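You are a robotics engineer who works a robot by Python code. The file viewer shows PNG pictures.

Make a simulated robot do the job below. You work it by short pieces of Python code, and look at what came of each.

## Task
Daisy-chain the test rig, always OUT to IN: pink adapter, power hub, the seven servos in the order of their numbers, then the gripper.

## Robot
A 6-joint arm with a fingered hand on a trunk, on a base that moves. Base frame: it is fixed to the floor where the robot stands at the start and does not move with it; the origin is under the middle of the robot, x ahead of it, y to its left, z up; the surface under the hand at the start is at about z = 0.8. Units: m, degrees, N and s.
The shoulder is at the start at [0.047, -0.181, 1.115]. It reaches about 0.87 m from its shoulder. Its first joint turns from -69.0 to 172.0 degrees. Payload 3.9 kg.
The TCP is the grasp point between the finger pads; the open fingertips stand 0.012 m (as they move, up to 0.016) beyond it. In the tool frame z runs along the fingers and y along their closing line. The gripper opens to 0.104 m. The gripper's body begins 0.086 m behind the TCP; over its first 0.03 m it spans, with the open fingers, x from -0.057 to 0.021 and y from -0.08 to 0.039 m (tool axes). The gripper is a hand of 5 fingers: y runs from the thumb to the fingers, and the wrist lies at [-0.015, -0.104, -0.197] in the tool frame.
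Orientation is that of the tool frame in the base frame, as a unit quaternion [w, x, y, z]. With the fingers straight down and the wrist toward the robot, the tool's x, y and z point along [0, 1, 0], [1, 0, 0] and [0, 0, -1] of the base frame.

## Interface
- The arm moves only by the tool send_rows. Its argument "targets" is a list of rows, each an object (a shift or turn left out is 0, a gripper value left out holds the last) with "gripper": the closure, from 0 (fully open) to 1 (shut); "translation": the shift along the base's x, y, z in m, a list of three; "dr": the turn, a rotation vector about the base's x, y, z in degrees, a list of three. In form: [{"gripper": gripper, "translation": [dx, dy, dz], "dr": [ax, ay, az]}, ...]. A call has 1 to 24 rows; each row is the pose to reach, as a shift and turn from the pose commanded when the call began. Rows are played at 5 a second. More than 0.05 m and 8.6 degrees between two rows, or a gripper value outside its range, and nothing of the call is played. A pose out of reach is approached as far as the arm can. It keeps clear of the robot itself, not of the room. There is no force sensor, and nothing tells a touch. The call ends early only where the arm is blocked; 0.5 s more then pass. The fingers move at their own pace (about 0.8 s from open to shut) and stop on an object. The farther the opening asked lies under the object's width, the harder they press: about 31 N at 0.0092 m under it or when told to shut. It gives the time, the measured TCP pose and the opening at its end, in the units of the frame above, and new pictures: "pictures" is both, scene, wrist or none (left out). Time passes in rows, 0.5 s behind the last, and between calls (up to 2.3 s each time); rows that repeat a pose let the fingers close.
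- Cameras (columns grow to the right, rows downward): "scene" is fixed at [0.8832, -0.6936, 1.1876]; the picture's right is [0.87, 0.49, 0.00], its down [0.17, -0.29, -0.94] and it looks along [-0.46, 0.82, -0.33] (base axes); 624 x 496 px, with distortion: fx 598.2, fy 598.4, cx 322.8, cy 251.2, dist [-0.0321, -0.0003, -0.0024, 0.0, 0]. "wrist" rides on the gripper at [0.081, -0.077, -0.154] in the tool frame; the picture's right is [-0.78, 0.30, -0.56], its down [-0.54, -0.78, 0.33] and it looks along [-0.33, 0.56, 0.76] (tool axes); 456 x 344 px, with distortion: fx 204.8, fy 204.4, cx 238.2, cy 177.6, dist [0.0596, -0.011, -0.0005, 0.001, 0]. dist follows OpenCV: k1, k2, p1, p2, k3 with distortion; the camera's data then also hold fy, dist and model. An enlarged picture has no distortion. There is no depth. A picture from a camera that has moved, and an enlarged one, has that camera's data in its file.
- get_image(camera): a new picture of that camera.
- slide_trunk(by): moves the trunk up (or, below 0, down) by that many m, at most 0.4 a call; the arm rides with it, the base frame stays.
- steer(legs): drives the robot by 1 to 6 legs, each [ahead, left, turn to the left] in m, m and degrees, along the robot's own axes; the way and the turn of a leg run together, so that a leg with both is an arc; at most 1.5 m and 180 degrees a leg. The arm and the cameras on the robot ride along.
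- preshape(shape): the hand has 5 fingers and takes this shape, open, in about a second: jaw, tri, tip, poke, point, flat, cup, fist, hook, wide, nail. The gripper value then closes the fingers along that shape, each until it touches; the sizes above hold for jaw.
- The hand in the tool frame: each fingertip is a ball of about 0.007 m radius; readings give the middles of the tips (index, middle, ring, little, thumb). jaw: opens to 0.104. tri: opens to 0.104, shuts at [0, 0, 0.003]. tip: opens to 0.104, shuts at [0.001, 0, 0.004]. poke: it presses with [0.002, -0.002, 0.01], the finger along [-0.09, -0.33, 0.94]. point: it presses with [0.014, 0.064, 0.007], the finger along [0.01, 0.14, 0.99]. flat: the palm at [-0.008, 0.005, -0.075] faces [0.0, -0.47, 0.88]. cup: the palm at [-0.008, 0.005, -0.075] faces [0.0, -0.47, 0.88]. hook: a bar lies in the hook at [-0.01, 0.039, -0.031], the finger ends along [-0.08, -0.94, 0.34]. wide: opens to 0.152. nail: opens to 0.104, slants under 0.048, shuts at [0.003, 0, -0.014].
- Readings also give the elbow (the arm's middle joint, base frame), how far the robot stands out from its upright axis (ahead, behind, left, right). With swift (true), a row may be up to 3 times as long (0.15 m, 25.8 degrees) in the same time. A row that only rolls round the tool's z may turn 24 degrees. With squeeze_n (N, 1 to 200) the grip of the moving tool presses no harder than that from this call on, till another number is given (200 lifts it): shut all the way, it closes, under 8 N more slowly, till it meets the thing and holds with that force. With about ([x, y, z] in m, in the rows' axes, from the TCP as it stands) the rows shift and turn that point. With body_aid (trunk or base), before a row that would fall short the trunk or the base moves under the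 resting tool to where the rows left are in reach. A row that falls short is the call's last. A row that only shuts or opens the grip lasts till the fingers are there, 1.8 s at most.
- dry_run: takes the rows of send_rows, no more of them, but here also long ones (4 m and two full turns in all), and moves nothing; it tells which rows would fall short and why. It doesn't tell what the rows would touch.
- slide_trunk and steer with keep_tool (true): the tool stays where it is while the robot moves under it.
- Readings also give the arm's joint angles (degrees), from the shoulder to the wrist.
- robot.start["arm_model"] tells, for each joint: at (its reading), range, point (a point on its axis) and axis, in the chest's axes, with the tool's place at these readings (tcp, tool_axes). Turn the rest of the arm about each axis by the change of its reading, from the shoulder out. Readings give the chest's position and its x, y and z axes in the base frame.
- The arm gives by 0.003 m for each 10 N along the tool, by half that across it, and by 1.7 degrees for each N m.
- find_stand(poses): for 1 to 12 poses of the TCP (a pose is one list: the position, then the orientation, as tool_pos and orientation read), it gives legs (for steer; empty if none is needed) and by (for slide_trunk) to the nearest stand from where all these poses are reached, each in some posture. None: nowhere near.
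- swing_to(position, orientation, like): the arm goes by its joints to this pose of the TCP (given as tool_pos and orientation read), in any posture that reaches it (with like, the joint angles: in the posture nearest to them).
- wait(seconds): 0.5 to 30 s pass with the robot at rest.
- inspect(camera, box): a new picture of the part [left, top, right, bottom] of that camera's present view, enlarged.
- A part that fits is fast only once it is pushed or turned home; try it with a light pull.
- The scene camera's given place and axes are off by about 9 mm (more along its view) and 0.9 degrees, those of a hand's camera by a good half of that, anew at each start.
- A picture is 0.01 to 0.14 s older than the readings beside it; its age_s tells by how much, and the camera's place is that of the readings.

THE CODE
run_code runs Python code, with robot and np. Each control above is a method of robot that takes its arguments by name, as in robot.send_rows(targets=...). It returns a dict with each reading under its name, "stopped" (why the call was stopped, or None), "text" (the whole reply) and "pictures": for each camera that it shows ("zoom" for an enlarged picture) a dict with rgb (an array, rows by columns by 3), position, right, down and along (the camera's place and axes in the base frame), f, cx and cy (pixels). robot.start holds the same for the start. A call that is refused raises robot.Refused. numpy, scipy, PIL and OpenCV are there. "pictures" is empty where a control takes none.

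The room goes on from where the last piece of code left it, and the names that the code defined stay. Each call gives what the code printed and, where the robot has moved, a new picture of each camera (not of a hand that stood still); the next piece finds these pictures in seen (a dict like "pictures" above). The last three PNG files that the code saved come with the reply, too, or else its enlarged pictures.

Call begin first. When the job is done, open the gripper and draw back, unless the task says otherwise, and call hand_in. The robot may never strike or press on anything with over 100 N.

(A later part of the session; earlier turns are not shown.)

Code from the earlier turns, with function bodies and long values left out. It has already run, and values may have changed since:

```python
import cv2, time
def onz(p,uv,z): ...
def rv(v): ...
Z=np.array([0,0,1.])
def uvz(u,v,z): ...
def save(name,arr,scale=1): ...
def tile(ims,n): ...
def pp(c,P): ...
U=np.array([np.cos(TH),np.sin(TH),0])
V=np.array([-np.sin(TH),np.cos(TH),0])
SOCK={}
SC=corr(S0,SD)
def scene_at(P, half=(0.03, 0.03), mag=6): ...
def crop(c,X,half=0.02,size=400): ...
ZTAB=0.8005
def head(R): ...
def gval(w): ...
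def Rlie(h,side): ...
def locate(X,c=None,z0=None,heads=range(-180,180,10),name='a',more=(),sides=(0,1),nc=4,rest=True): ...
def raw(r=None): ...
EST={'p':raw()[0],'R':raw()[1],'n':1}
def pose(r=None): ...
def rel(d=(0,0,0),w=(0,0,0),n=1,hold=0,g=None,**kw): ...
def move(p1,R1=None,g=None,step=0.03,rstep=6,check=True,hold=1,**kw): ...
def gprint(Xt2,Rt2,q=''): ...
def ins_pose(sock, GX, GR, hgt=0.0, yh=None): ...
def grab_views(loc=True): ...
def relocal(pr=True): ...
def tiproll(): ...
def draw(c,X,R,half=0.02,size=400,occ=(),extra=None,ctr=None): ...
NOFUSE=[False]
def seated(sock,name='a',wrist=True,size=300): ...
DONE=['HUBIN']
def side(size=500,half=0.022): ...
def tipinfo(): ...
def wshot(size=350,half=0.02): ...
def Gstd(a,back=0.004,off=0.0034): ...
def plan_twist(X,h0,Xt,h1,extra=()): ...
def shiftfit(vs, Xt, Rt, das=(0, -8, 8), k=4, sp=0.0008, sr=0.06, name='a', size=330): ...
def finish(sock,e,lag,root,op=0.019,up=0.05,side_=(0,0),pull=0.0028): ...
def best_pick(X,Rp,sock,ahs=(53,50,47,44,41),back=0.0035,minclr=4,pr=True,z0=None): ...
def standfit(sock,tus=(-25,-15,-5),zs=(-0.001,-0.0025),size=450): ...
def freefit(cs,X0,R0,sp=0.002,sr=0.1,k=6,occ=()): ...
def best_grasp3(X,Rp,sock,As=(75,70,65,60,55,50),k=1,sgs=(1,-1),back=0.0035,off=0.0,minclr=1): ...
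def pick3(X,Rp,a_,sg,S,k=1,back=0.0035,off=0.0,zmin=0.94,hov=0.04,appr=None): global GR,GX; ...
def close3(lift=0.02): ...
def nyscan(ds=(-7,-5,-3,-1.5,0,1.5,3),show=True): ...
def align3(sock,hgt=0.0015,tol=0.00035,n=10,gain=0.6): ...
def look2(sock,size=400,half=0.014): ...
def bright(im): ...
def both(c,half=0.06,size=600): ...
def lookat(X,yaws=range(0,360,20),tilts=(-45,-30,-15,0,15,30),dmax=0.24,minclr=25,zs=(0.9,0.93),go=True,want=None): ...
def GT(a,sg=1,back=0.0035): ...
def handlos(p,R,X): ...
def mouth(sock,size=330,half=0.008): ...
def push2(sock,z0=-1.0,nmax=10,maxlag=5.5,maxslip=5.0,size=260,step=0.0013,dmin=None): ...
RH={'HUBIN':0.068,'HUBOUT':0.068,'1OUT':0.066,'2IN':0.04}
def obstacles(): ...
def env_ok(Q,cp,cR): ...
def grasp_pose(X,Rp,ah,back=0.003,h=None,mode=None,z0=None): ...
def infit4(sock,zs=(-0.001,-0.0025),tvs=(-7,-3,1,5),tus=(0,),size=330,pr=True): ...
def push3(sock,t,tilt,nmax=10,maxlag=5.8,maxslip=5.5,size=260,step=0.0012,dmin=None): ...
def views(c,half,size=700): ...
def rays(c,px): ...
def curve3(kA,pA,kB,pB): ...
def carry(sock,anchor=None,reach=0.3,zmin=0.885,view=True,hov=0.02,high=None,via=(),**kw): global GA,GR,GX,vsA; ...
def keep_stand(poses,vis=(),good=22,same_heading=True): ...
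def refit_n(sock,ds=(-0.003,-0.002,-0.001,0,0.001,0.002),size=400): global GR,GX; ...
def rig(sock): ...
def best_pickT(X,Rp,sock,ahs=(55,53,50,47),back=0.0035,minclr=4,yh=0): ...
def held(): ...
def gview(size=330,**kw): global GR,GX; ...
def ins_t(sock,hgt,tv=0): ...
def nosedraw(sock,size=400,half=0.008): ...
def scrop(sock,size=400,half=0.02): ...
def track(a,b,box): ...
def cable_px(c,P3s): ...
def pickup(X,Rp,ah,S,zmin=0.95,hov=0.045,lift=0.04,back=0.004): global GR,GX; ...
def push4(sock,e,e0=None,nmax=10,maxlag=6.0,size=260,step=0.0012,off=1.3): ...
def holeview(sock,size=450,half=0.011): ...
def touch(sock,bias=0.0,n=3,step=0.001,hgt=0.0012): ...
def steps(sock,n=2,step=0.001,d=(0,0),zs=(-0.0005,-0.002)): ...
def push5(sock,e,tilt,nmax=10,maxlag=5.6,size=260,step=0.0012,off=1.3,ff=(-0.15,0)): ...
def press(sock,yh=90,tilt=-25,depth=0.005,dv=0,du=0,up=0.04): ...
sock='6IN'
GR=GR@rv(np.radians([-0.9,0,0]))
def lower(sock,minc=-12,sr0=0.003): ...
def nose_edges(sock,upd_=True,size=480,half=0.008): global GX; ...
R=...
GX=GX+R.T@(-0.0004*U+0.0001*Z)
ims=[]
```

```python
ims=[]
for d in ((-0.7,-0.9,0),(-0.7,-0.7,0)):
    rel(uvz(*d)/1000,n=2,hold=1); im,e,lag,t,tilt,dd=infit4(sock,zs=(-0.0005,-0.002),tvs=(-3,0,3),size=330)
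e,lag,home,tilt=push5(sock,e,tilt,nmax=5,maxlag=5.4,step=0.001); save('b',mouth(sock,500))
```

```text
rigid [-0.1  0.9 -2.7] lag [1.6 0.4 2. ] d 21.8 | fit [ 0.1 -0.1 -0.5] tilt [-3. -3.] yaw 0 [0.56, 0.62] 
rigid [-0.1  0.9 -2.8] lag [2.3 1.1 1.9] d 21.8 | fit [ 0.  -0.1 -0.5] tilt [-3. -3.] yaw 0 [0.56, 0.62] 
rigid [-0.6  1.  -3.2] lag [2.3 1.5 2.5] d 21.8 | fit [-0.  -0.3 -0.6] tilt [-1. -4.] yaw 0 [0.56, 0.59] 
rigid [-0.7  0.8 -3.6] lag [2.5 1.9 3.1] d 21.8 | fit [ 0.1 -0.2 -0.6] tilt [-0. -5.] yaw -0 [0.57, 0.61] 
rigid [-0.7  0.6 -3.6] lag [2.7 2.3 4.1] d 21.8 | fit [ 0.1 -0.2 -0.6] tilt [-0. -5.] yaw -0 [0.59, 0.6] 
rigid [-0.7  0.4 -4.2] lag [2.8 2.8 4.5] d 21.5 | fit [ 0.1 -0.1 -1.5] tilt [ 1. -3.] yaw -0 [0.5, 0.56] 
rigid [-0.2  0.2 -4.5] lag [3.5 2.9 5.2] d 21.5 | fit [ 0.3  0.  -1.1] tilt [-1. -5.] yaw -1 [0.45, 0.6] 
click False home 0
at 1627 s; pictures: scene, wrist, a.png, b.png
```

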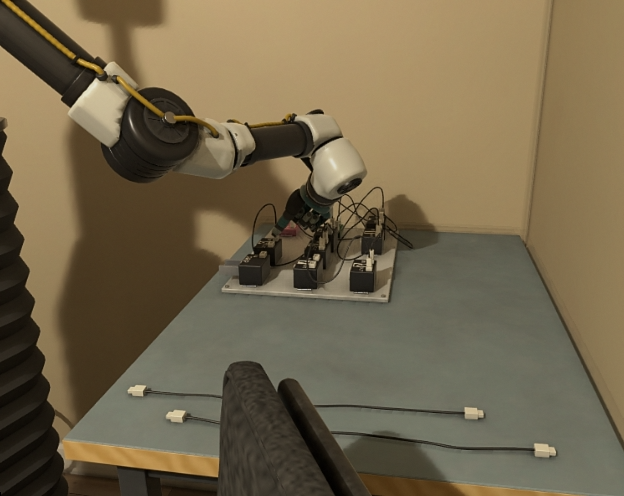

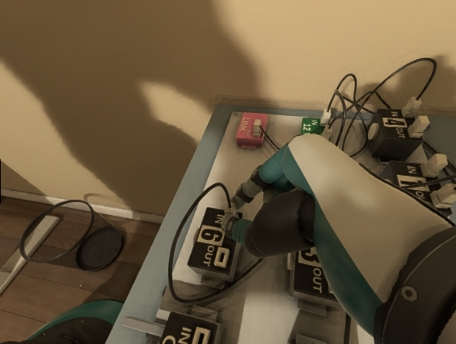

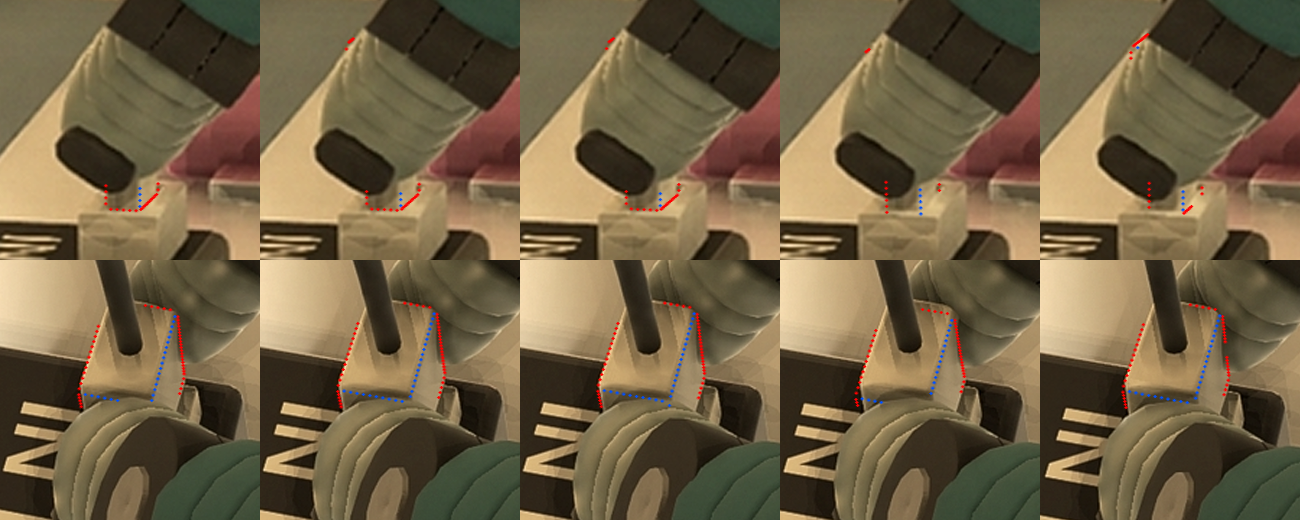

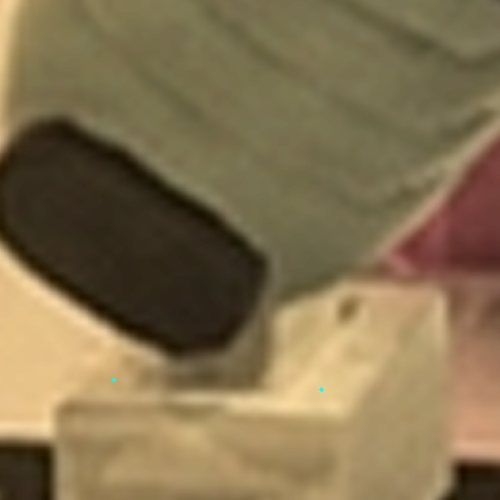

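```python
rel(uvz(0.0025,0.0022,0.004),n=4,hold=1); rig(sock); ims=[mouth(sock)]
for k in range(3):
    rel(uvz(0.0003,0.0002,0.0015),n=2,hold=1); ims.append(mouth(sock)); rig(sock)
rel(0.003*Z,n=2,hold=1); NOFUSE[0]=False; relocal(); relocal(); ims.append(mouth(sock)); save('b',np.hstack(ims)); print(tipinfo(),tiproll())
vsC=grab_views(); X1,R1=shiftfit(vsC,GX-0.0015*GR[:,0],GR,name='a',size=400,sr=0.04)
```

```text
rigid [ 0.2  0.1 -3.4] lag [1.3 0.6 2.3] idx [1.1, 9.5, 5.1] th [-0.7, -10.8, 2.3] d 20.6 w 3.7 raw [0.5 0.  0.8]
rigid [ 0.6  0.4 -3.2] lag [1.4 0.8 1. ] idx [0.6, 9.2, 5.5] th [-0.9, -12.0, 3.0] d 21.4 w 2.6 raw [ 0.5 -0.   1. ]
rigid [ 0.5  0.4 -3.1] lag [ 1.1  0.6 -0.4] idx [1.2, 9.5, 5.2] th [-0.3, -12.2, 3.4] d 21.8 w 5.1 raw [ 0.5 -0.1  1. ]
rigid [ 0.3  0.4 -2.3] lag [ 0.6  0.5 -1.1] idx [1.2, 9.5, 5.2] th [-0.3, -12.2, 3.4] d 21.8 w 5.0 raw [ 0.2 -0.2 -0.7]
reloc [1.4 0.2 0.1] 9 0.09
reloc [-0.  -0.   0.1] 9 0.08
idx [1.9, 11.1, 4.5] th [0.6, -12.0, 3.4] d 23.2 w 5.1 tips d 23.2 roll 4.2 ny -1.3
reloc [ 0.   0.  -0.1] 9 0.1
in hand [ 2.  -1.3  7.1] W a 52.6 n.y -1.7 roll 3.0 pinch in plug [-2.1  1.   3.2] [(0.57, 21), (0.63, 47)]
in hand [ 1.9 -1.3  7. ] W a 52.3 n.y -2.7 roll 3.3 pinch in plug [-2.1  1.1  3.2] [(0.58, 22), (0.64, 48)]
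at 1632 s; pictures: scene, wrist, b.png, a.png
```

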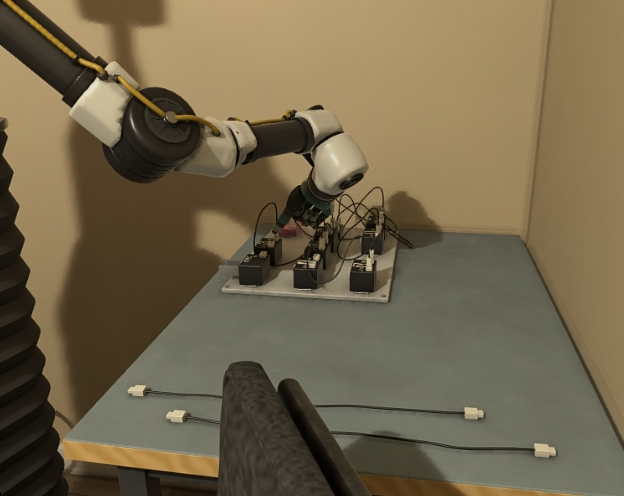

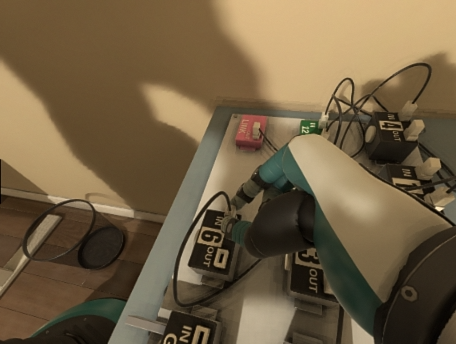

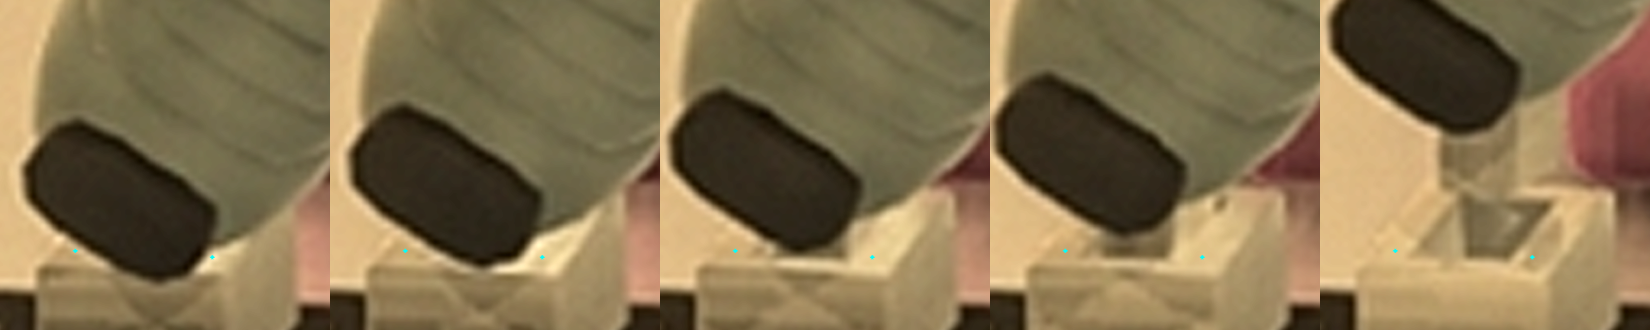

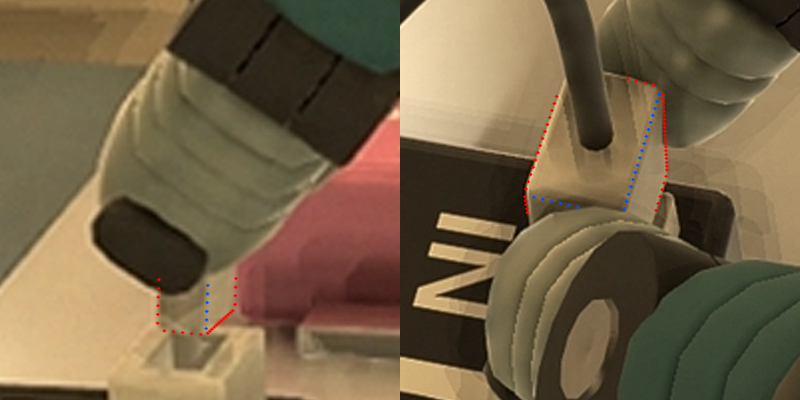

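```python
GX,GR=X1,R1@rv(np.radians([-0.7,0,0])); gprint(GX,GR)
def nail(sock,size=330,half=0.008):
    c=SOCK[sock]+0.003*Z; s=scene_at([c],(0.015,0.015)); k=crop(s,c,half,size); im=np.clip(k['rgb'].astype(float)*225/np.percentile(k['rgb'],98),0,255).astype(np.uint8)
    g=cv2.GaussianBlur(im.astype(float).mean(2),(0,0),2); m=(g<62).astype(np.uint8); m[int(size*0.86):,:int(size*0.12)]=0; m[int(size*0.86):,int(size*0.85):]=0; m=cv2.morphologyEx(m,cv2.MORPH_OPEN,np.ones((25,25),np.uint8)); n,l,st,cen=cv2.connectedComponentsWithStats(m)
    q=pp(k,np.array([SOCK[sock]+a*0.0034*U-0.0048*V for a in (-1,1)])); sc=size/(2*half)/1000
    for x,y in q: cv2.circle(im,(int(x*16),int(y*16)),24,(0,255,255),-1,cv2.LINE_AA,4)
    if n<2: return im,None
    i=1+st[1:,4].argmax(); yb=st[i,1]+st[i,3]; xr=st[i,0]+st[i,2]; return im,(round((xr-q[:,0].mean())/sc,1),round((q[:,1].mean()-yb)/sc/0.95,1))
move(*ins_pose(sock,GX,GR,0.004),step=0.004,rstep=3,minc=-12); relocal()
dx,dy,im,R=nose_edges(sock,size=330); im2,nl=nail(sock); print(nl); save('a',np.hstack([im,im2]))
```

```text
in hand [ 1.9 -1.3  7. ] W a 52.3 n.y -2.7 roll 4.0 pinch in plug [-2.1  1.   3.2] 
reloc [-0.2  0.   0. ] 11 0.12
nose dx -0.05 dy -0.01 rigid [-0.16 -0.51  3.83]
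(np.float64(1.1), np.float64(6.7))
at 1633 s; pictures: scene, wrist, a.png
```

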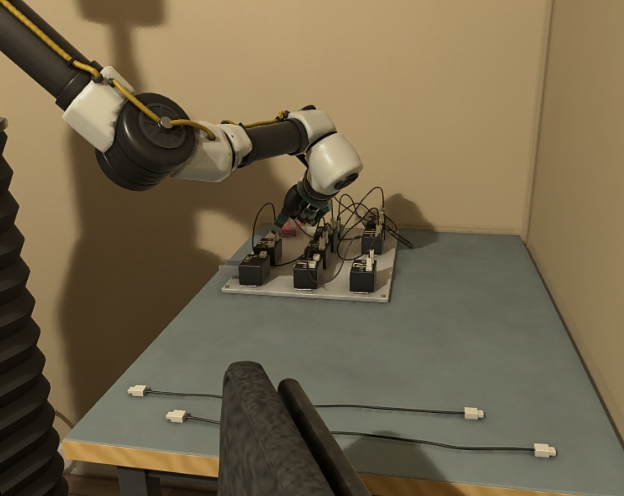

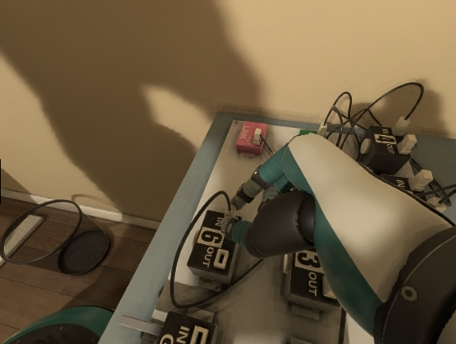

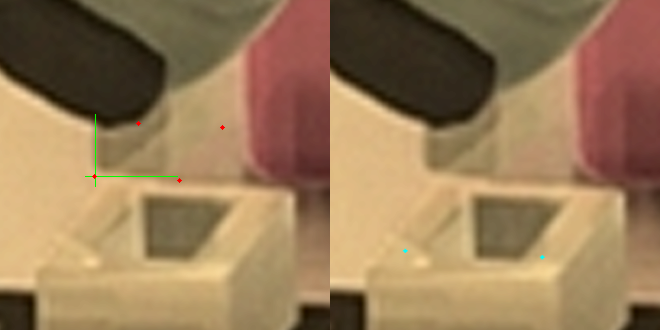

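```python
NOFF=3.0
def stepn(sock,ds,size=300,fit=True):
    global e,lag,tilt
    ims=[]
    for d in ds:
        rel(uvz(*d)/1000,n=2,hold=1); m,nl=nail(sock); zz=None if nl is None else round(nl[1]-NOFF,1); print('nail x',None if nl is None else nl[0],'depth',zz,end=' | ')
        im,e,lag,t,tilt,dd=infit4(sock,zs=(max(min(zz if zz is not None else -3,-0.3),-6)/1000,),tvs=(-3,0,3),size=330); ims.append(np.vstack([m,im[330:]]))
    save('a',np.hstack(ims[-5:])); return zz
S0=SOCK[sock].copy(); SOCK[sock]=S0+0.0001*V
try: e=align3(sock,0.0012)
finally: SOCK[sock]=S0
NOFUSE[0]=True; print(nail(sock)[1])
stepn(sock,[(0,0,-0.9),(-0.15,0,-0.9),(-0.15,0,-0.9)])
```

```text
[-0.16 -0.61  3.83]; [ 0.14 -0.1   2.52]; [-0.59  0.37  1.49]; [-0.19 -0.22  1.51]; 
(np.float64(1.1), np.float64(4.4))
nail x 2.7 depth -0.1 | rigid [0.2 0.1 0.7] lag [0.3 0.2 0.1] d 23.6 | fit [ 0.   0.1 -0.2] tilt [-2. -1.] yaw 1 [0.6, 0.61] 
nail x 1.7 depth -0.9 | rigid [-0.5 -0.5  0.4] lag [-0.2 -0.4  0.7] d 23.6 | fit [-0.  -0.2 -0.7] tilt [ 1. -1.] yaw 1 [0.59, 0.63] 
nail x 1.3 depth -1.3 | rigid [-0.6 -0.5 -0.2] lag [-0.1 -0.4  1. ] d 23.6 | fit [-0.1  0.  -0.8] tilt [1. 2.] yaw 0 [0.57, 0.63]
at 1637 s; pictures: scene, wrist, a.png
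```

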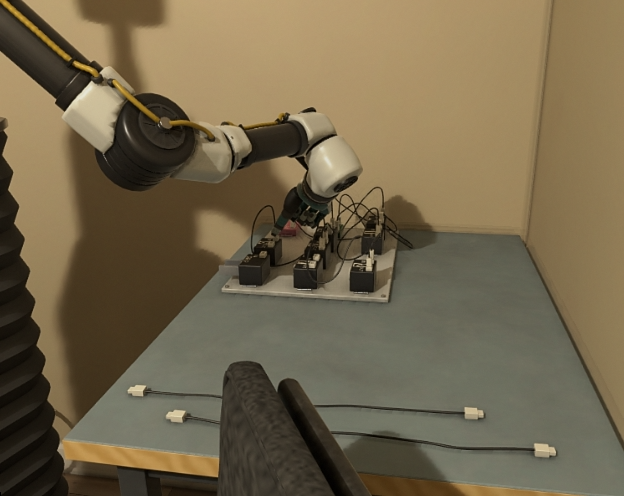

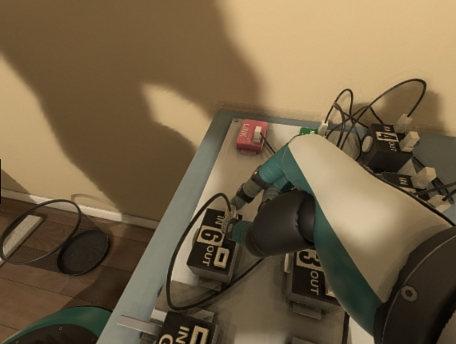

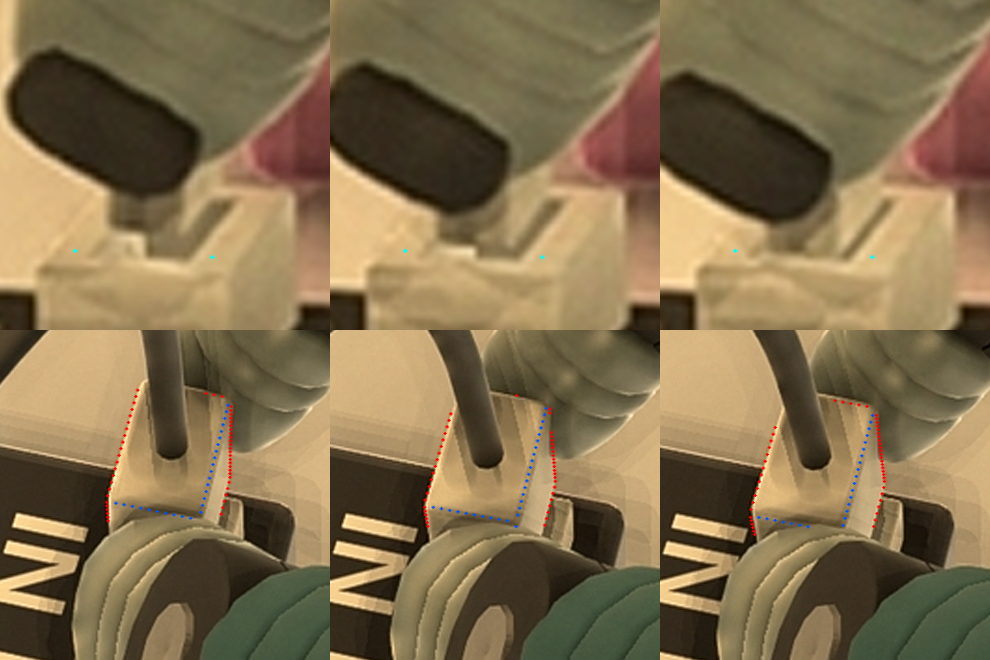

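```python
stepn(sock,[(0.5,0.2,-0.4),(0,0.1,-0.8),(0,0,-0.8),(0,0,-0.8)])
```

```text
nail x 1.7 depth -1.2 | rigid [ 0.2  0.  -1. ] lag [ 0.2 -0.1  0.6] d 23.4 | fit [ 0.   0.  -0.8] tilt [-1. -1.] yaw 0 [0.55, 0.62] 
nail x 1.9 depth -1.7 | rigid [ 0.2  0.2 -1.6] lag [ 0.2 -0.   0.7] d 23.4 | fit [-0.1 -0.1 -1.4] tilt [-2. -4.] yaw -0 [0.52, 0.63] 
nail x 2.2 depth -2.3 | rigid [ 0.9  0.5 -2.2] lag [0.9 0.3 1. ] d 22.5 | fit [-0.  -0.1 -2. ] tilt [-2. -4.] yaw -0 [0.57, 0.61] 
nail x 2.0 depth -2.4 | rigid [ 0.7  0.7 -2.4] lag [0.7 0.5 1.6] d 22.5 | fit [-0.1 -0.1 -1.9] tilt [-2. -4.] yaw -0 [0.48, 0.63]
at 1641 s; pictures: scene, wrist, a.png
```

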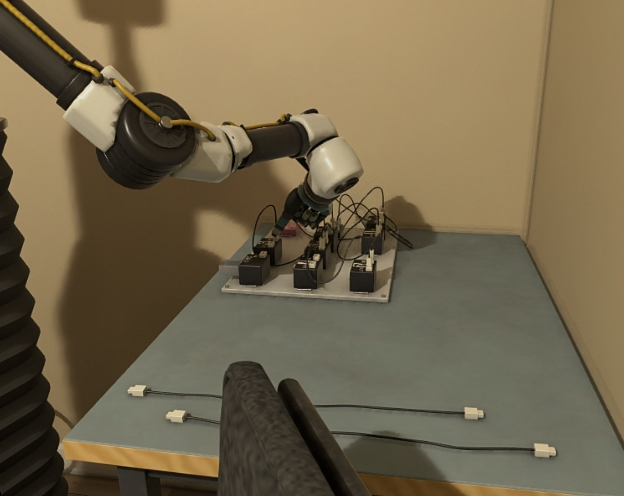

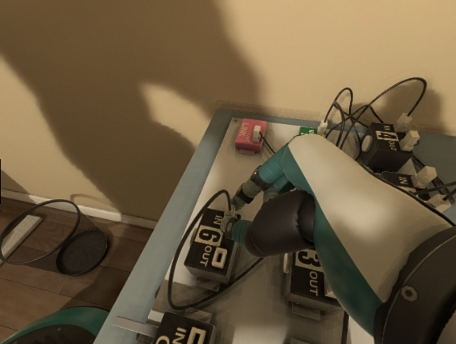

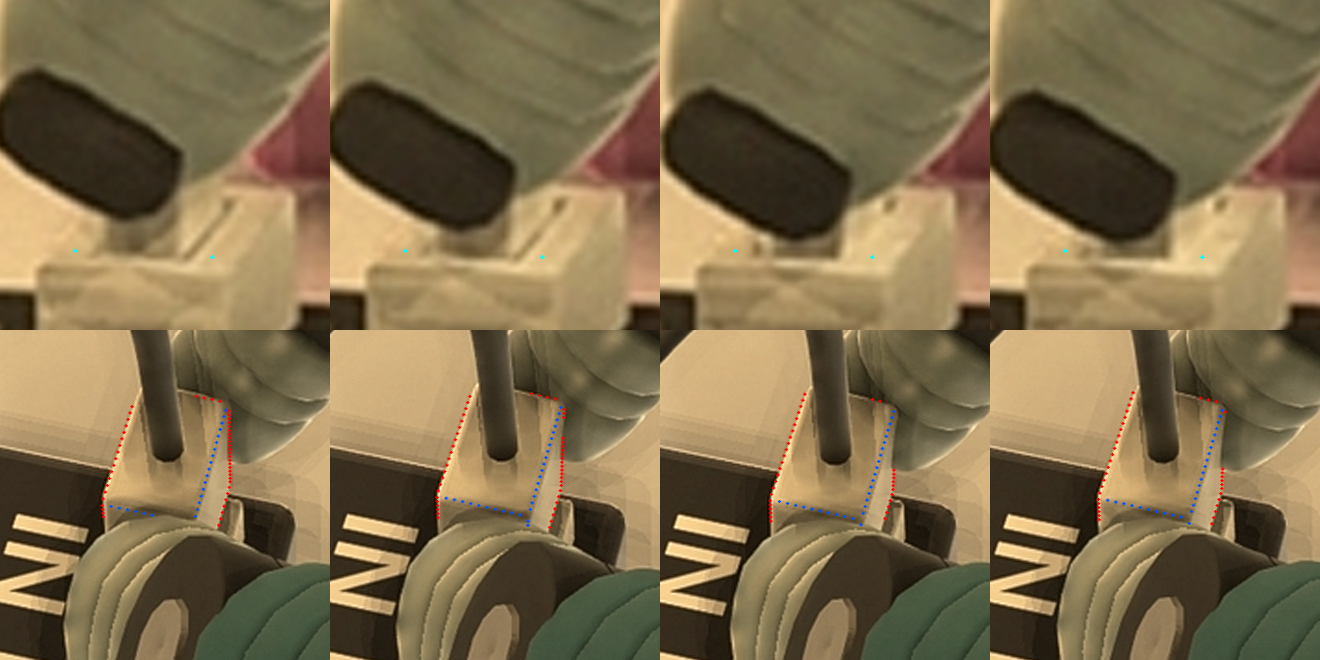

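```python
stepn(sock,[(-0.3,0,-1.0),(-0.2,0,-1.0),(-0.1,0,-1.0),(0,0,-1.0)])
```

```text
nail x 2.0 depth -3.0 | rigid [ 0.8  0.9 -3.1] lag [1.1 0.7 1.9] d 22.5 | fit [-0.1  0.2 -2.4] tilt [-2. -3.] yaw -1 [0.49, 0.61] 
nail x 2.9 depth -4.0 | rigid [ 1.1  1.  -4.2] lag [1.6 0.8 1.8] d 21.0 | fit [ 0.   0.  -4.6] tilt [-4. -0.] yaw 0 [0.37, 0.6] 
nail x 2.3 depth -4.0 | rigid [ 0.4  0.6 -4.2] lag [0.9 0.4 2.8] d 21.0 | fit [-0.1  0.3 -3.6] tilt [-2. -3.] yaw 0 [0.44, 0.61] 
nail x 2.3 depth -4.6 | rigid [ 0.3  0.7 -4.9] lag [0.9 0.5 3.1] d 22.2 | fit [ 0.   0.2 -4.3] tilt [-2.  0.] yaw 1 [0.57, 0.59]
at 1644 s; pictures: scene, wrist, a.png
```

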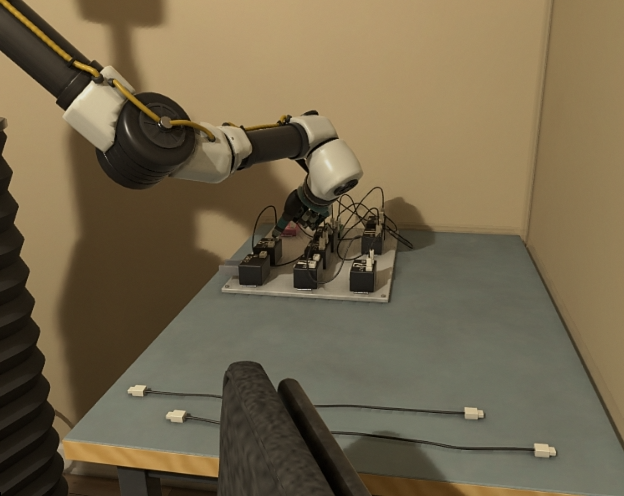

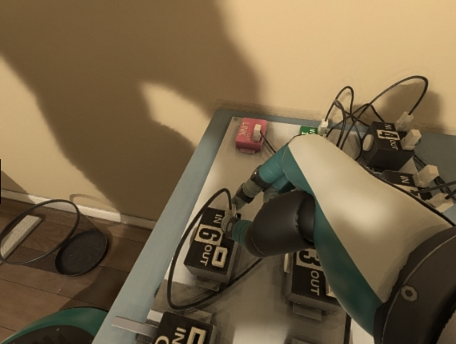

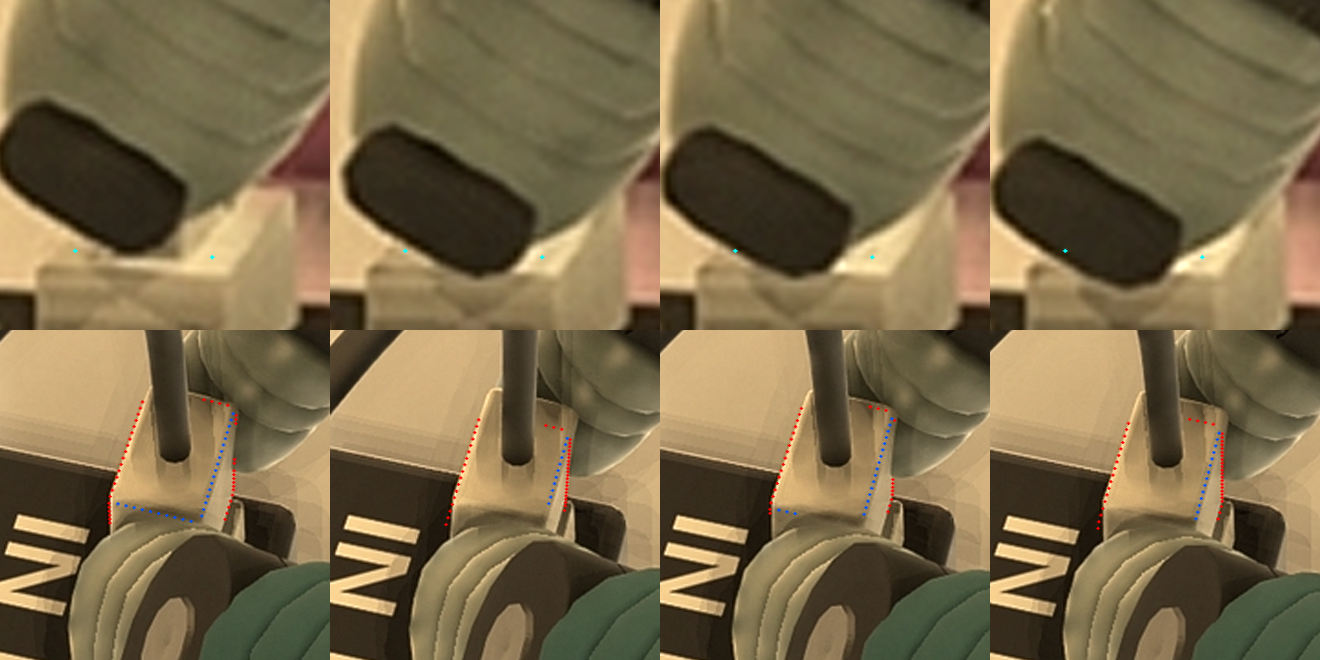

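```python
for k in range(5):
    ep=e.copy(); stepn(sock,[(-0.15,-0.15,-1.0)])
    if ep[2]-e[2]>1.5 or lag[2]>5.2: break
```

```text
nail x 2.3 depth -5.3 | rigid [ 0.3  0.6 -5.6] lag [1.1 0.5 3.4] d 22.2 | fit [-0.1  0.  -5.2] tilt [-2. -3.] yaw 0 [0.44, 0.59] 
nail x 3.0 depth -5.7 | rigid [ 1.   0.6 -6. ] lag [1.9 0.7 4. ] d 22.2 | fit [-0.2  0.1 -5.6] tilt [-5. -3.] yaw 0 [0.25, 0.62] 
nail x 2.9 depth -5.8 | rigid [ 0.9  0.6 -6.1] lag [1.9 0.8 4.9] d 22.2 | fit [-0.1  0.1 -5.6] tilt [-5. -0.] yaw 1 [0.18, 0.63] 
nail x 2.3 depth -6.9 | rigid [ 0.4  0.7 -8.4] lag [1.6 1.1 3.6] d 21.1 | fit [-0.1 -0.1 -5.4] tilt [-3. -2.] yaw 1 [0.25, 0.66]
at 1647 s; pictures: scene, wrist, a.png
```

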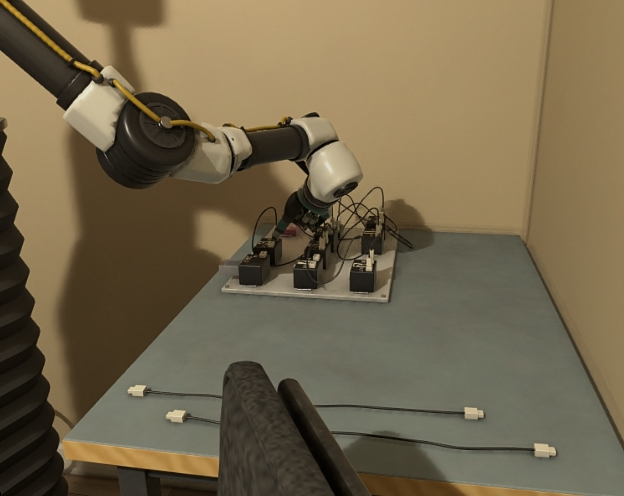

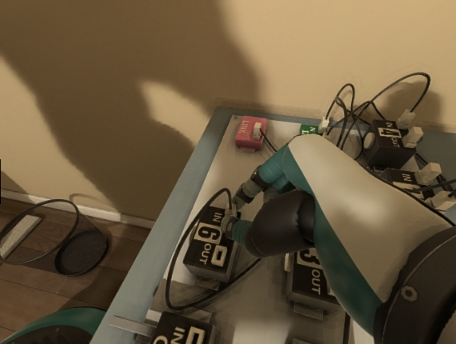

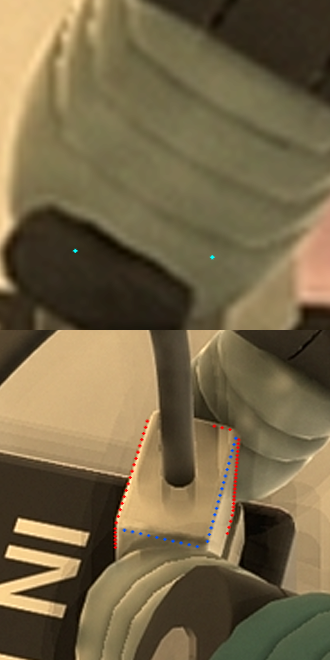

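```python
stepn(sock,[(-0.2,-0.1,-1.1)]); RH[sock]=0.055
e=finish(sock,e,lag,True,op=0.018,up=0.06,side_=(0.0,-0.005)); print(DONE)
```

```text
nail x 2.0 depth -6.9 | rigid [ 0.1  0.7 -8.7] lag [1.5 1.2 4.4] d 21.1 | fit [-0.2 -0.  -5.5] tilt [-3. -2.] yaw 1 [0.25, 0.66] 
rigid [-0.2  0.7 -5.6] lag [-0.1  0.2 -0.8] d 23.2 | fit [ 0.1 -0.3 -5. ] tilt [-0. -1.] yaw 2 [0.43, 0.65]
6IN tip [ 0.03 -0.01 -5.31] tilt [-0.1 -0. ] [(0.45, 89)]
['HUBIN', 'LINKOUT', 'HUBOUT', '1IN', '1OUT', '2IN', '3IN', '2OUT', '3OUT', '4IN', '5IN', '4OUT', '5OUT', '6IN']
at 1655 s; pictures: scene, wrist, a.png, b.png
```

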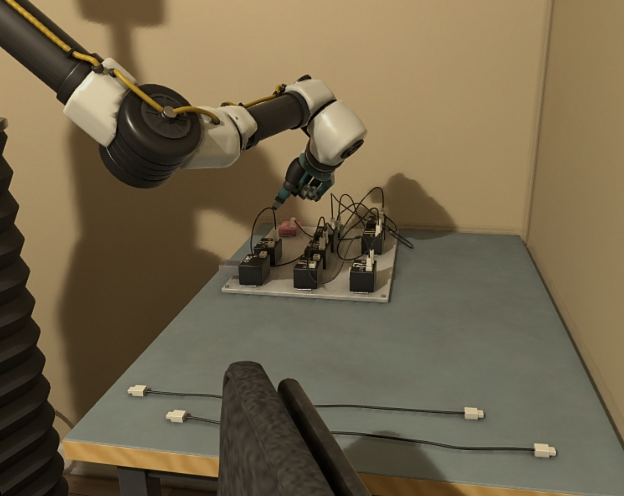

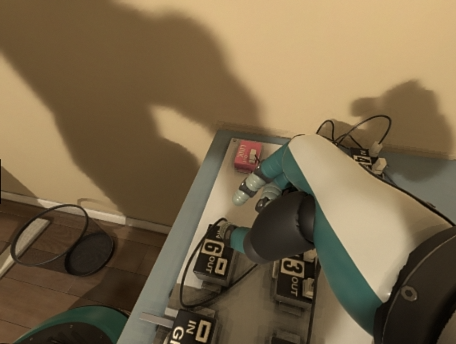

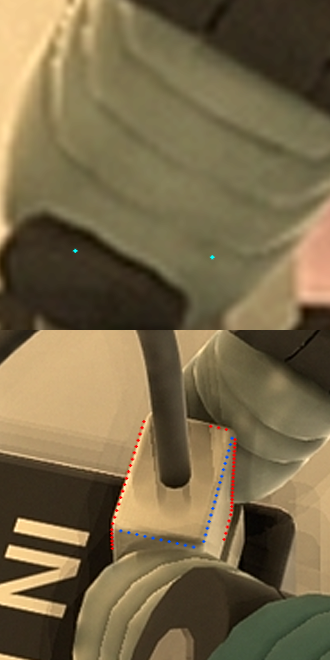

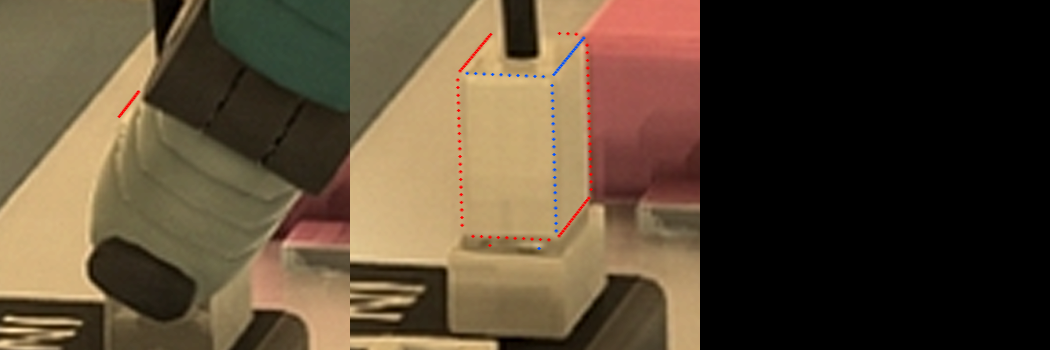

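```python
def gapview(sock,size=330,half=0.009):
    c=SOCK[sock]+0.004*Z; s=scene_at([c],(0.015,0.015)); k=crop(s,c,half,size); im=np.clip(k['rgb'].astype(float)*225/np.percentile(k['rgb'],98),0,255).astype(np.uint8).copy(); cv2.putText(im,sock,(5,20),0,0.6,(0,255,0),2); return im
save('a',tile([gapview(s_,400) for s_ in ('6IN','2OUT','3OUT','1OUT','LINKOUT','4OUT')],3))
for s_ in ('6IN','2OUT','3OUT','LINKOUT'): seated(s_,name=None)
```

```text
6IN tip [ 0.02  0.01 -5.3 ] tilt [-0.1 -0. ] [(0.45, 89)]
2OUT tip [-0.08 -0.09 -5.89] tilt [ 0.5 -0.3] [(0.69, 86)]
3OUT tip [-0.01 -0.15 -5.94] tilt [-0.1 -0.3] [(0.63, 86), (0.61, 78)]
LINKOUT tip [-0.27  0.09 -5.87] tilt [-1.6  0.1] [(0.6, 88), (0.68, 90)]
at 1655 s; pictures: a.png
```

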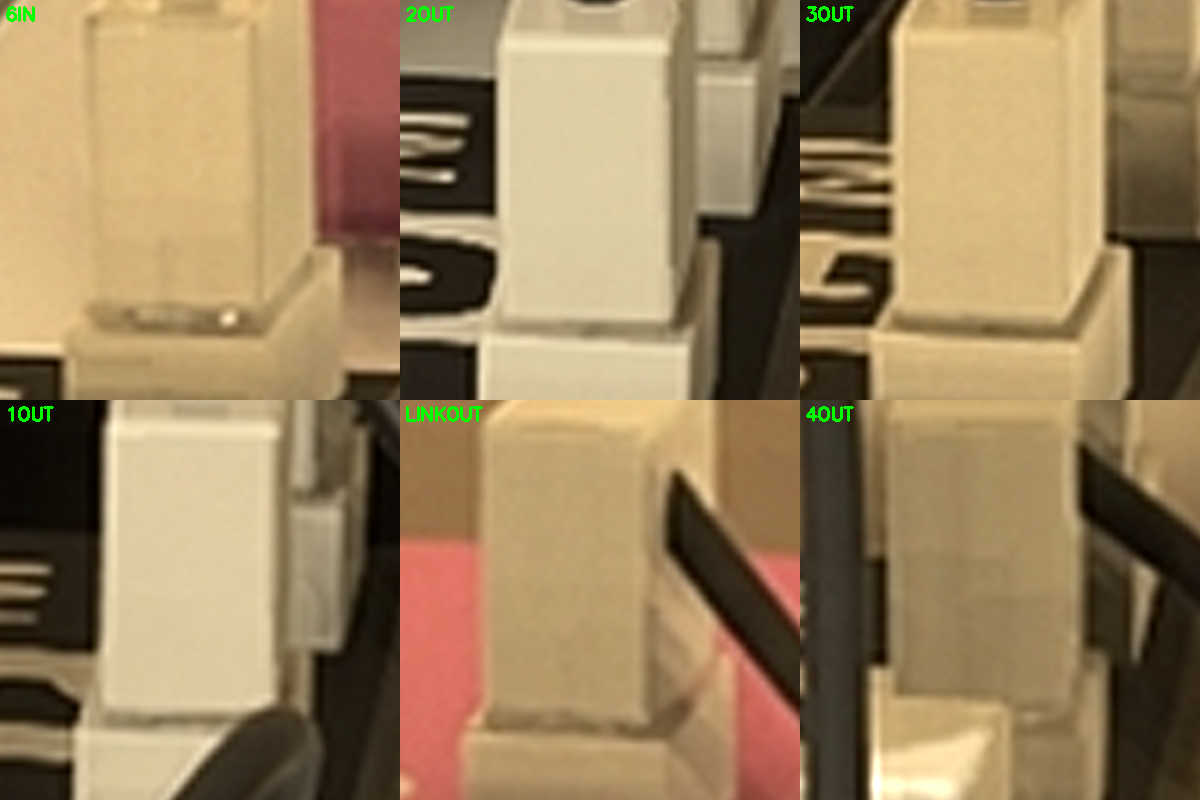

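```python
def repush(sock,z0=-0.0053,a=52,back=0.0042,off=0.002,maxlag=4.2,minc=-12):
    global GX,GR,e,lag
    GX,GR=Gstd(a,back,off); pk,Rk=ins_pose(sock,GX,GR,z0); g=gval(0.021)
    p,R=pose(); pre=pk-0.012*Rk[:,2]+0.006*Z
    move(pre+0.02*Z,Rk,g=g,step=0.012,minc=minc); relocal(); move(pre,Rk,step=0.008,minc=minc); relocal(); move(pk,Rk,step=0.005,minc=minc); relocal(); move(pk,Rk,step=0.005,minc=minc); relocal()
    ims=[side(330),wshot(330)]; NOFUSE[0]=True; rel(g=1.0,squeeze_n=7); rel(hold=3); print(tipinfo()); e,lag=rig(sock)
    for k in range(6):
        rel(uvz(-0.0001,0,-0.0011),n=2,hold=1); e,lag=rig(sock)
        if lag[2]>maxlag: break
    ims+=[side(330),wshot(330)]; save('a',np.hstack(ims))
def letgo(sock,op=0.018,up=0.06,side_=(0,0),minc=-15):
    rel(uvz(*(lag*[0.8,0.8,0.95]))/1000+0.0006*Z,n=3,hold=1); rel(g=gval(op),hold=1); NOFUSE[0]=False; EST.update(p=raw()[0],R=raw()[1],n=1)
    p,R=pose(); move(p-0.012*R[:,2]+0.006*Z,R,step=0.006,minc=minc); p,R=pose(); move(p+(up-0.016)*Z+uvz(*side_,0),R,step=0.012,minc=minc)
    e,im=seated(sock,name=None,size=350); save('b',np.hstack([im,gapview(sock,350)])); return e
repush(sock)
```

```text
reloc [ 1.   0.6 -0.4] 12 0.1
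reloc [-0.2  0.1 -0.6] 12 0.1
reloc [ 0.1  0.4 -0. ] 10 0.09
reloc [-0.3  0.5  0.6] 10 0.11
idx [0.0, 9.8, 3.9] th [0.4, -12.3, 2.7] d 22.1 w 7.0
rigid [-0.2  0.4 -5.4] lag [-0.1 -0.2 -0.2] idx [0.0, 9.8, 3.9] th [0.4, -12.3, 2.7] d 22.1 w 7.0 raw [ 0.6 -0.4 -1.4]
rigid [-0.2  0.4 -5.5] lag [ 0.  -0.1  0.9] idx [0.0, 9.8, 3.9] th [0.4, -12.3, 2.7] d 22.1 w 7.0 raw [ 0.6 -0.4 -1.4]
rigid [-0.5  0.2 -5.8] lag [-0.1 -0.4  1.7] idx [0.0, 9.8, 3.9] th [0.4, -12.3, 2.7] d 22.1 w 6.8 raw [ 0.6 -0.4 -1.5]
rigid [-0.4  0.3 -6.3] lag [ 0.  -0.3  2.3] idx [0.0, 9.8, 3.9] th [0.4, -12.3, 2.7] d 22.1 w 6.9 raw [-0.1 -0.7  0.4]
rigid [-0.3  1.  -6.7] lag [0.3 0.4 3. ] idx [0.0, 9.8, 3.9] th [0.7, -12.8, 2.3] d 22.7 w 7.1 raw [ 0.6 -1.   0.6]
rigid [-0.5  0.9 -7.2] lag [0.2 0.4 3.6] idx [0.0, 9.8, 3.9] th [0.7, -12.8, 2.3] d 22.7 w 7.3 raw [ 0.6 -1.   0.6]
rigid [-0.1  1.1 -7.7] lag [0.6 0.5 4.2] idx [0.0, 9.8, 3.9] th [2.0, -11.9, 3.2] d 21.8 w 7.4 raw [ 0.5 -1.3 -0.6]
at 1665 s; pictures: scene, wrist, a.png
```

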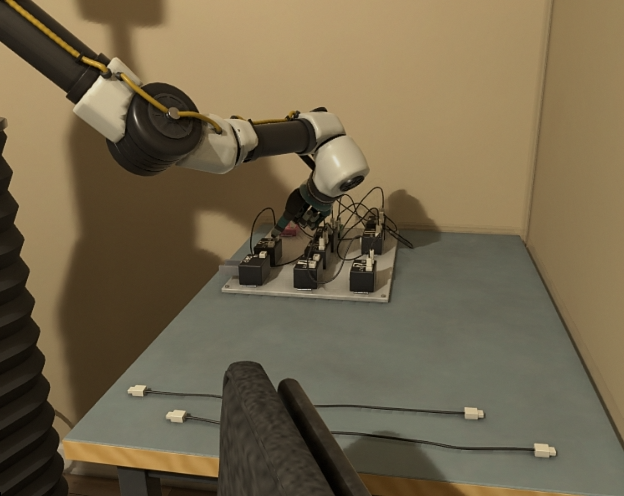

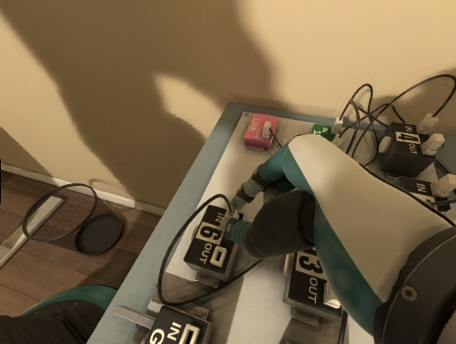

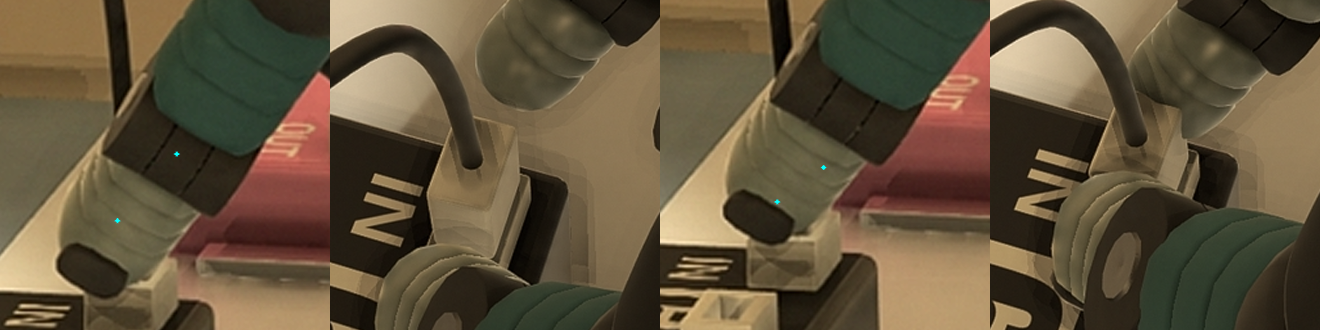

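```python
letgo(sock,side_=(0,-0.005))
```

```text
6IN tip [-0.06  0.19 -5.79] tilt [0.2 1.1] [(0.47, 88)]
at 1670 s; pictures: scene, wrist, b.png
```

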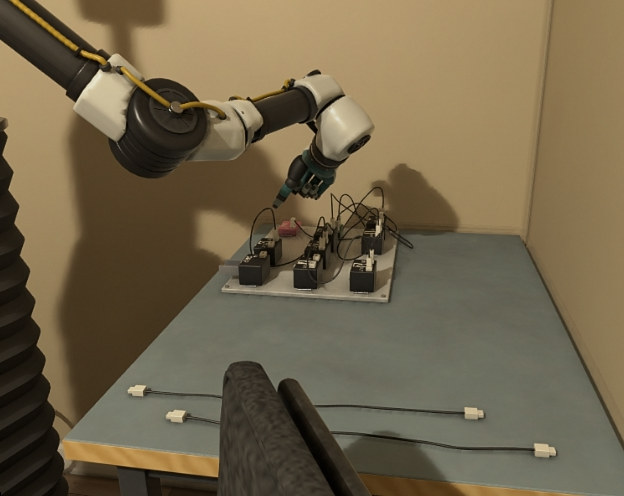

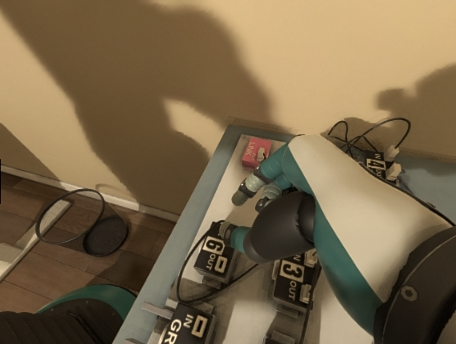

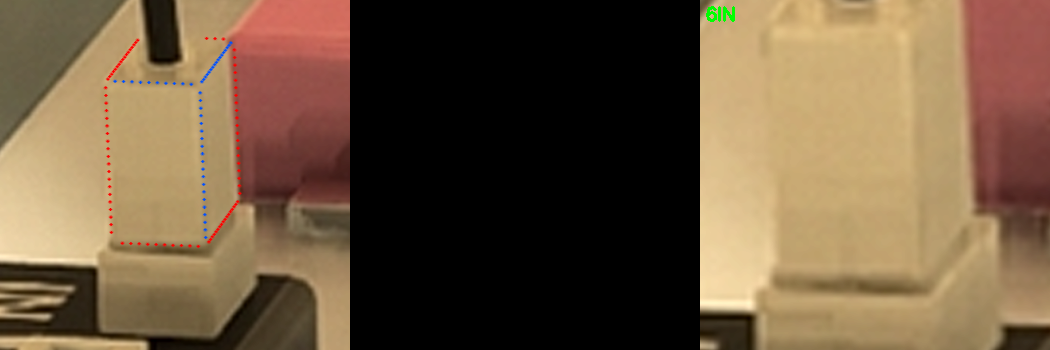

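```python
p,R=pose(); move(p+uvz(0.01,-0.02,0.035),R,step=0.015,minc=-15)
PL={}; ims=[]
for nm,px,h in (('2a',(473,413),0),('2b',(139,391),180),('3a',(545,451),0),('3b',(177,416),180)):
    Xi,Ri=locate(onz(SC,[px],ZTAB+0.004)[0],heads=range(h-30,h+31,10),sides=(0,),name=None); PL[nm]=(Xi,Ri); ims.append(draw(scene_at(Xi,(0.04,0.032)),Xi,Ri,0.025,300))
save('a',np.hstack(ims))
sock='7IN'
for nm in ('2a','2b'):
    print(nm); best_pick(*PL[nm],sock,ahs=(53,)); best_pick(*PL[nm],None,ahs=(53,))
nm,c,h=obstacles(); print(c[nm.index('chair')],h[nm.index('chair')])
```

```text
plug [ 0.6393 -0.3879  0.8047] head 2.7 up [-0.01 -0.04  1.  ] score 1.18 iou 0.9 next [(1.15, 0, 3), (1.15, 0, 3), (1.13, 0, 3)]
plug [ 0.254  -0.4026  0.8047] head -177.0 up [0.   0.03 1.  ] score 1.13 iou 0.79 next [(1.13, 0, -177), (1.11, 0, -177), (1.07, 0, -177)]
plug [ 0.7056 -0.4438  0.8047] head 0.1 up [-0.   -0.04  1.  ] score 1.18 iou 0.89 next [(1.15, 0, 0), (1.15, 0, 0), (1.13, 0, 0)]
plug [ 0.32   -0.4444  0.8047] head -179.0 up [0.   0.04 1.  ] score 1.15 iou 0.81 next [(1.14, 0, -179), (1.13, 0, -179), (1.1, 0, -179)]
2a
53 clr (-28.9, 'chair', 30)
53 clr (-28.9, 'chair', 30)
2b
53 (19.1, 'table', 5) [ -0.12  -0.36 105.     0.2 ] 10 [[-41, 58, 96, 92, -102, 149], [13, 52, 53, 104, -72, -35]]
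53 (19.1, 'table', 5) [ -0.12  -0.36 105.     0.2 ] 10 [[-41, 58, 96, 92, -102, 149]]
[ 0.5  -0.62  0.8 ] [0.13 0.1  0.22]
at 1671 s; pictures: scene, wrist, a.png
```

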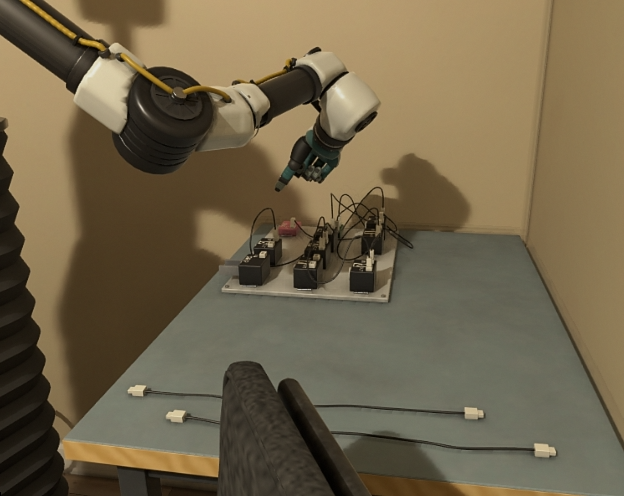

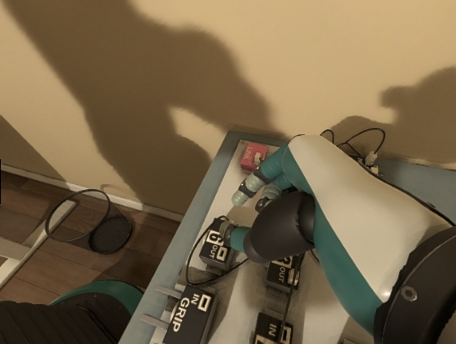

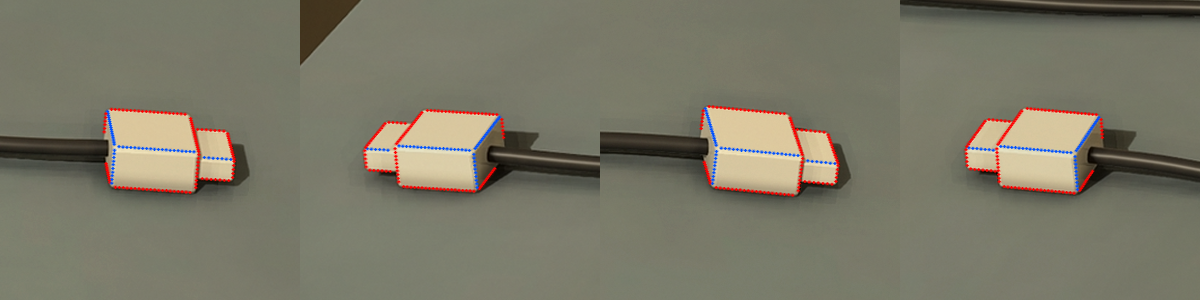

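```python
X,Rp=PL['2a']; Xt=uvz(0.59,-0.23,X[2])
for h in (10,25): print(h); best_pick(Xt,Rlie(h,0),sock,ahs=(53,))
b=plan_twist(X,head(Rp),Xt,20)
```

```text
10
53 (19.1, 'table', 5) [-0.08 -0.36 65.    0.1 ] 17 [[9, 22, 96, 33, -41, -77], [56, 4, 43, 54, -94, -30]]
25
53 (19.1, 'table', 5) [-0.12 -0.17 65.    0.2 ] 14 [[9, 46, 54, 113, -48, -152], [43, 20, 39, 65, -96, -49]]
17 (-1, 1, -12) [-0.12  -0.312 95.     0.2  ] (25.6, 'table', 10)
15 (-1, 1, 0) [-0.08  -0.312 95.     0.2  ] (28.7, 'table', 10)
9 (-1, 1, 15) [-0.045 -0.218 95.     0.2  ] (22.8, 'bwall', 31)
at 1671 s; pictures: none, as the robot has not moved
```

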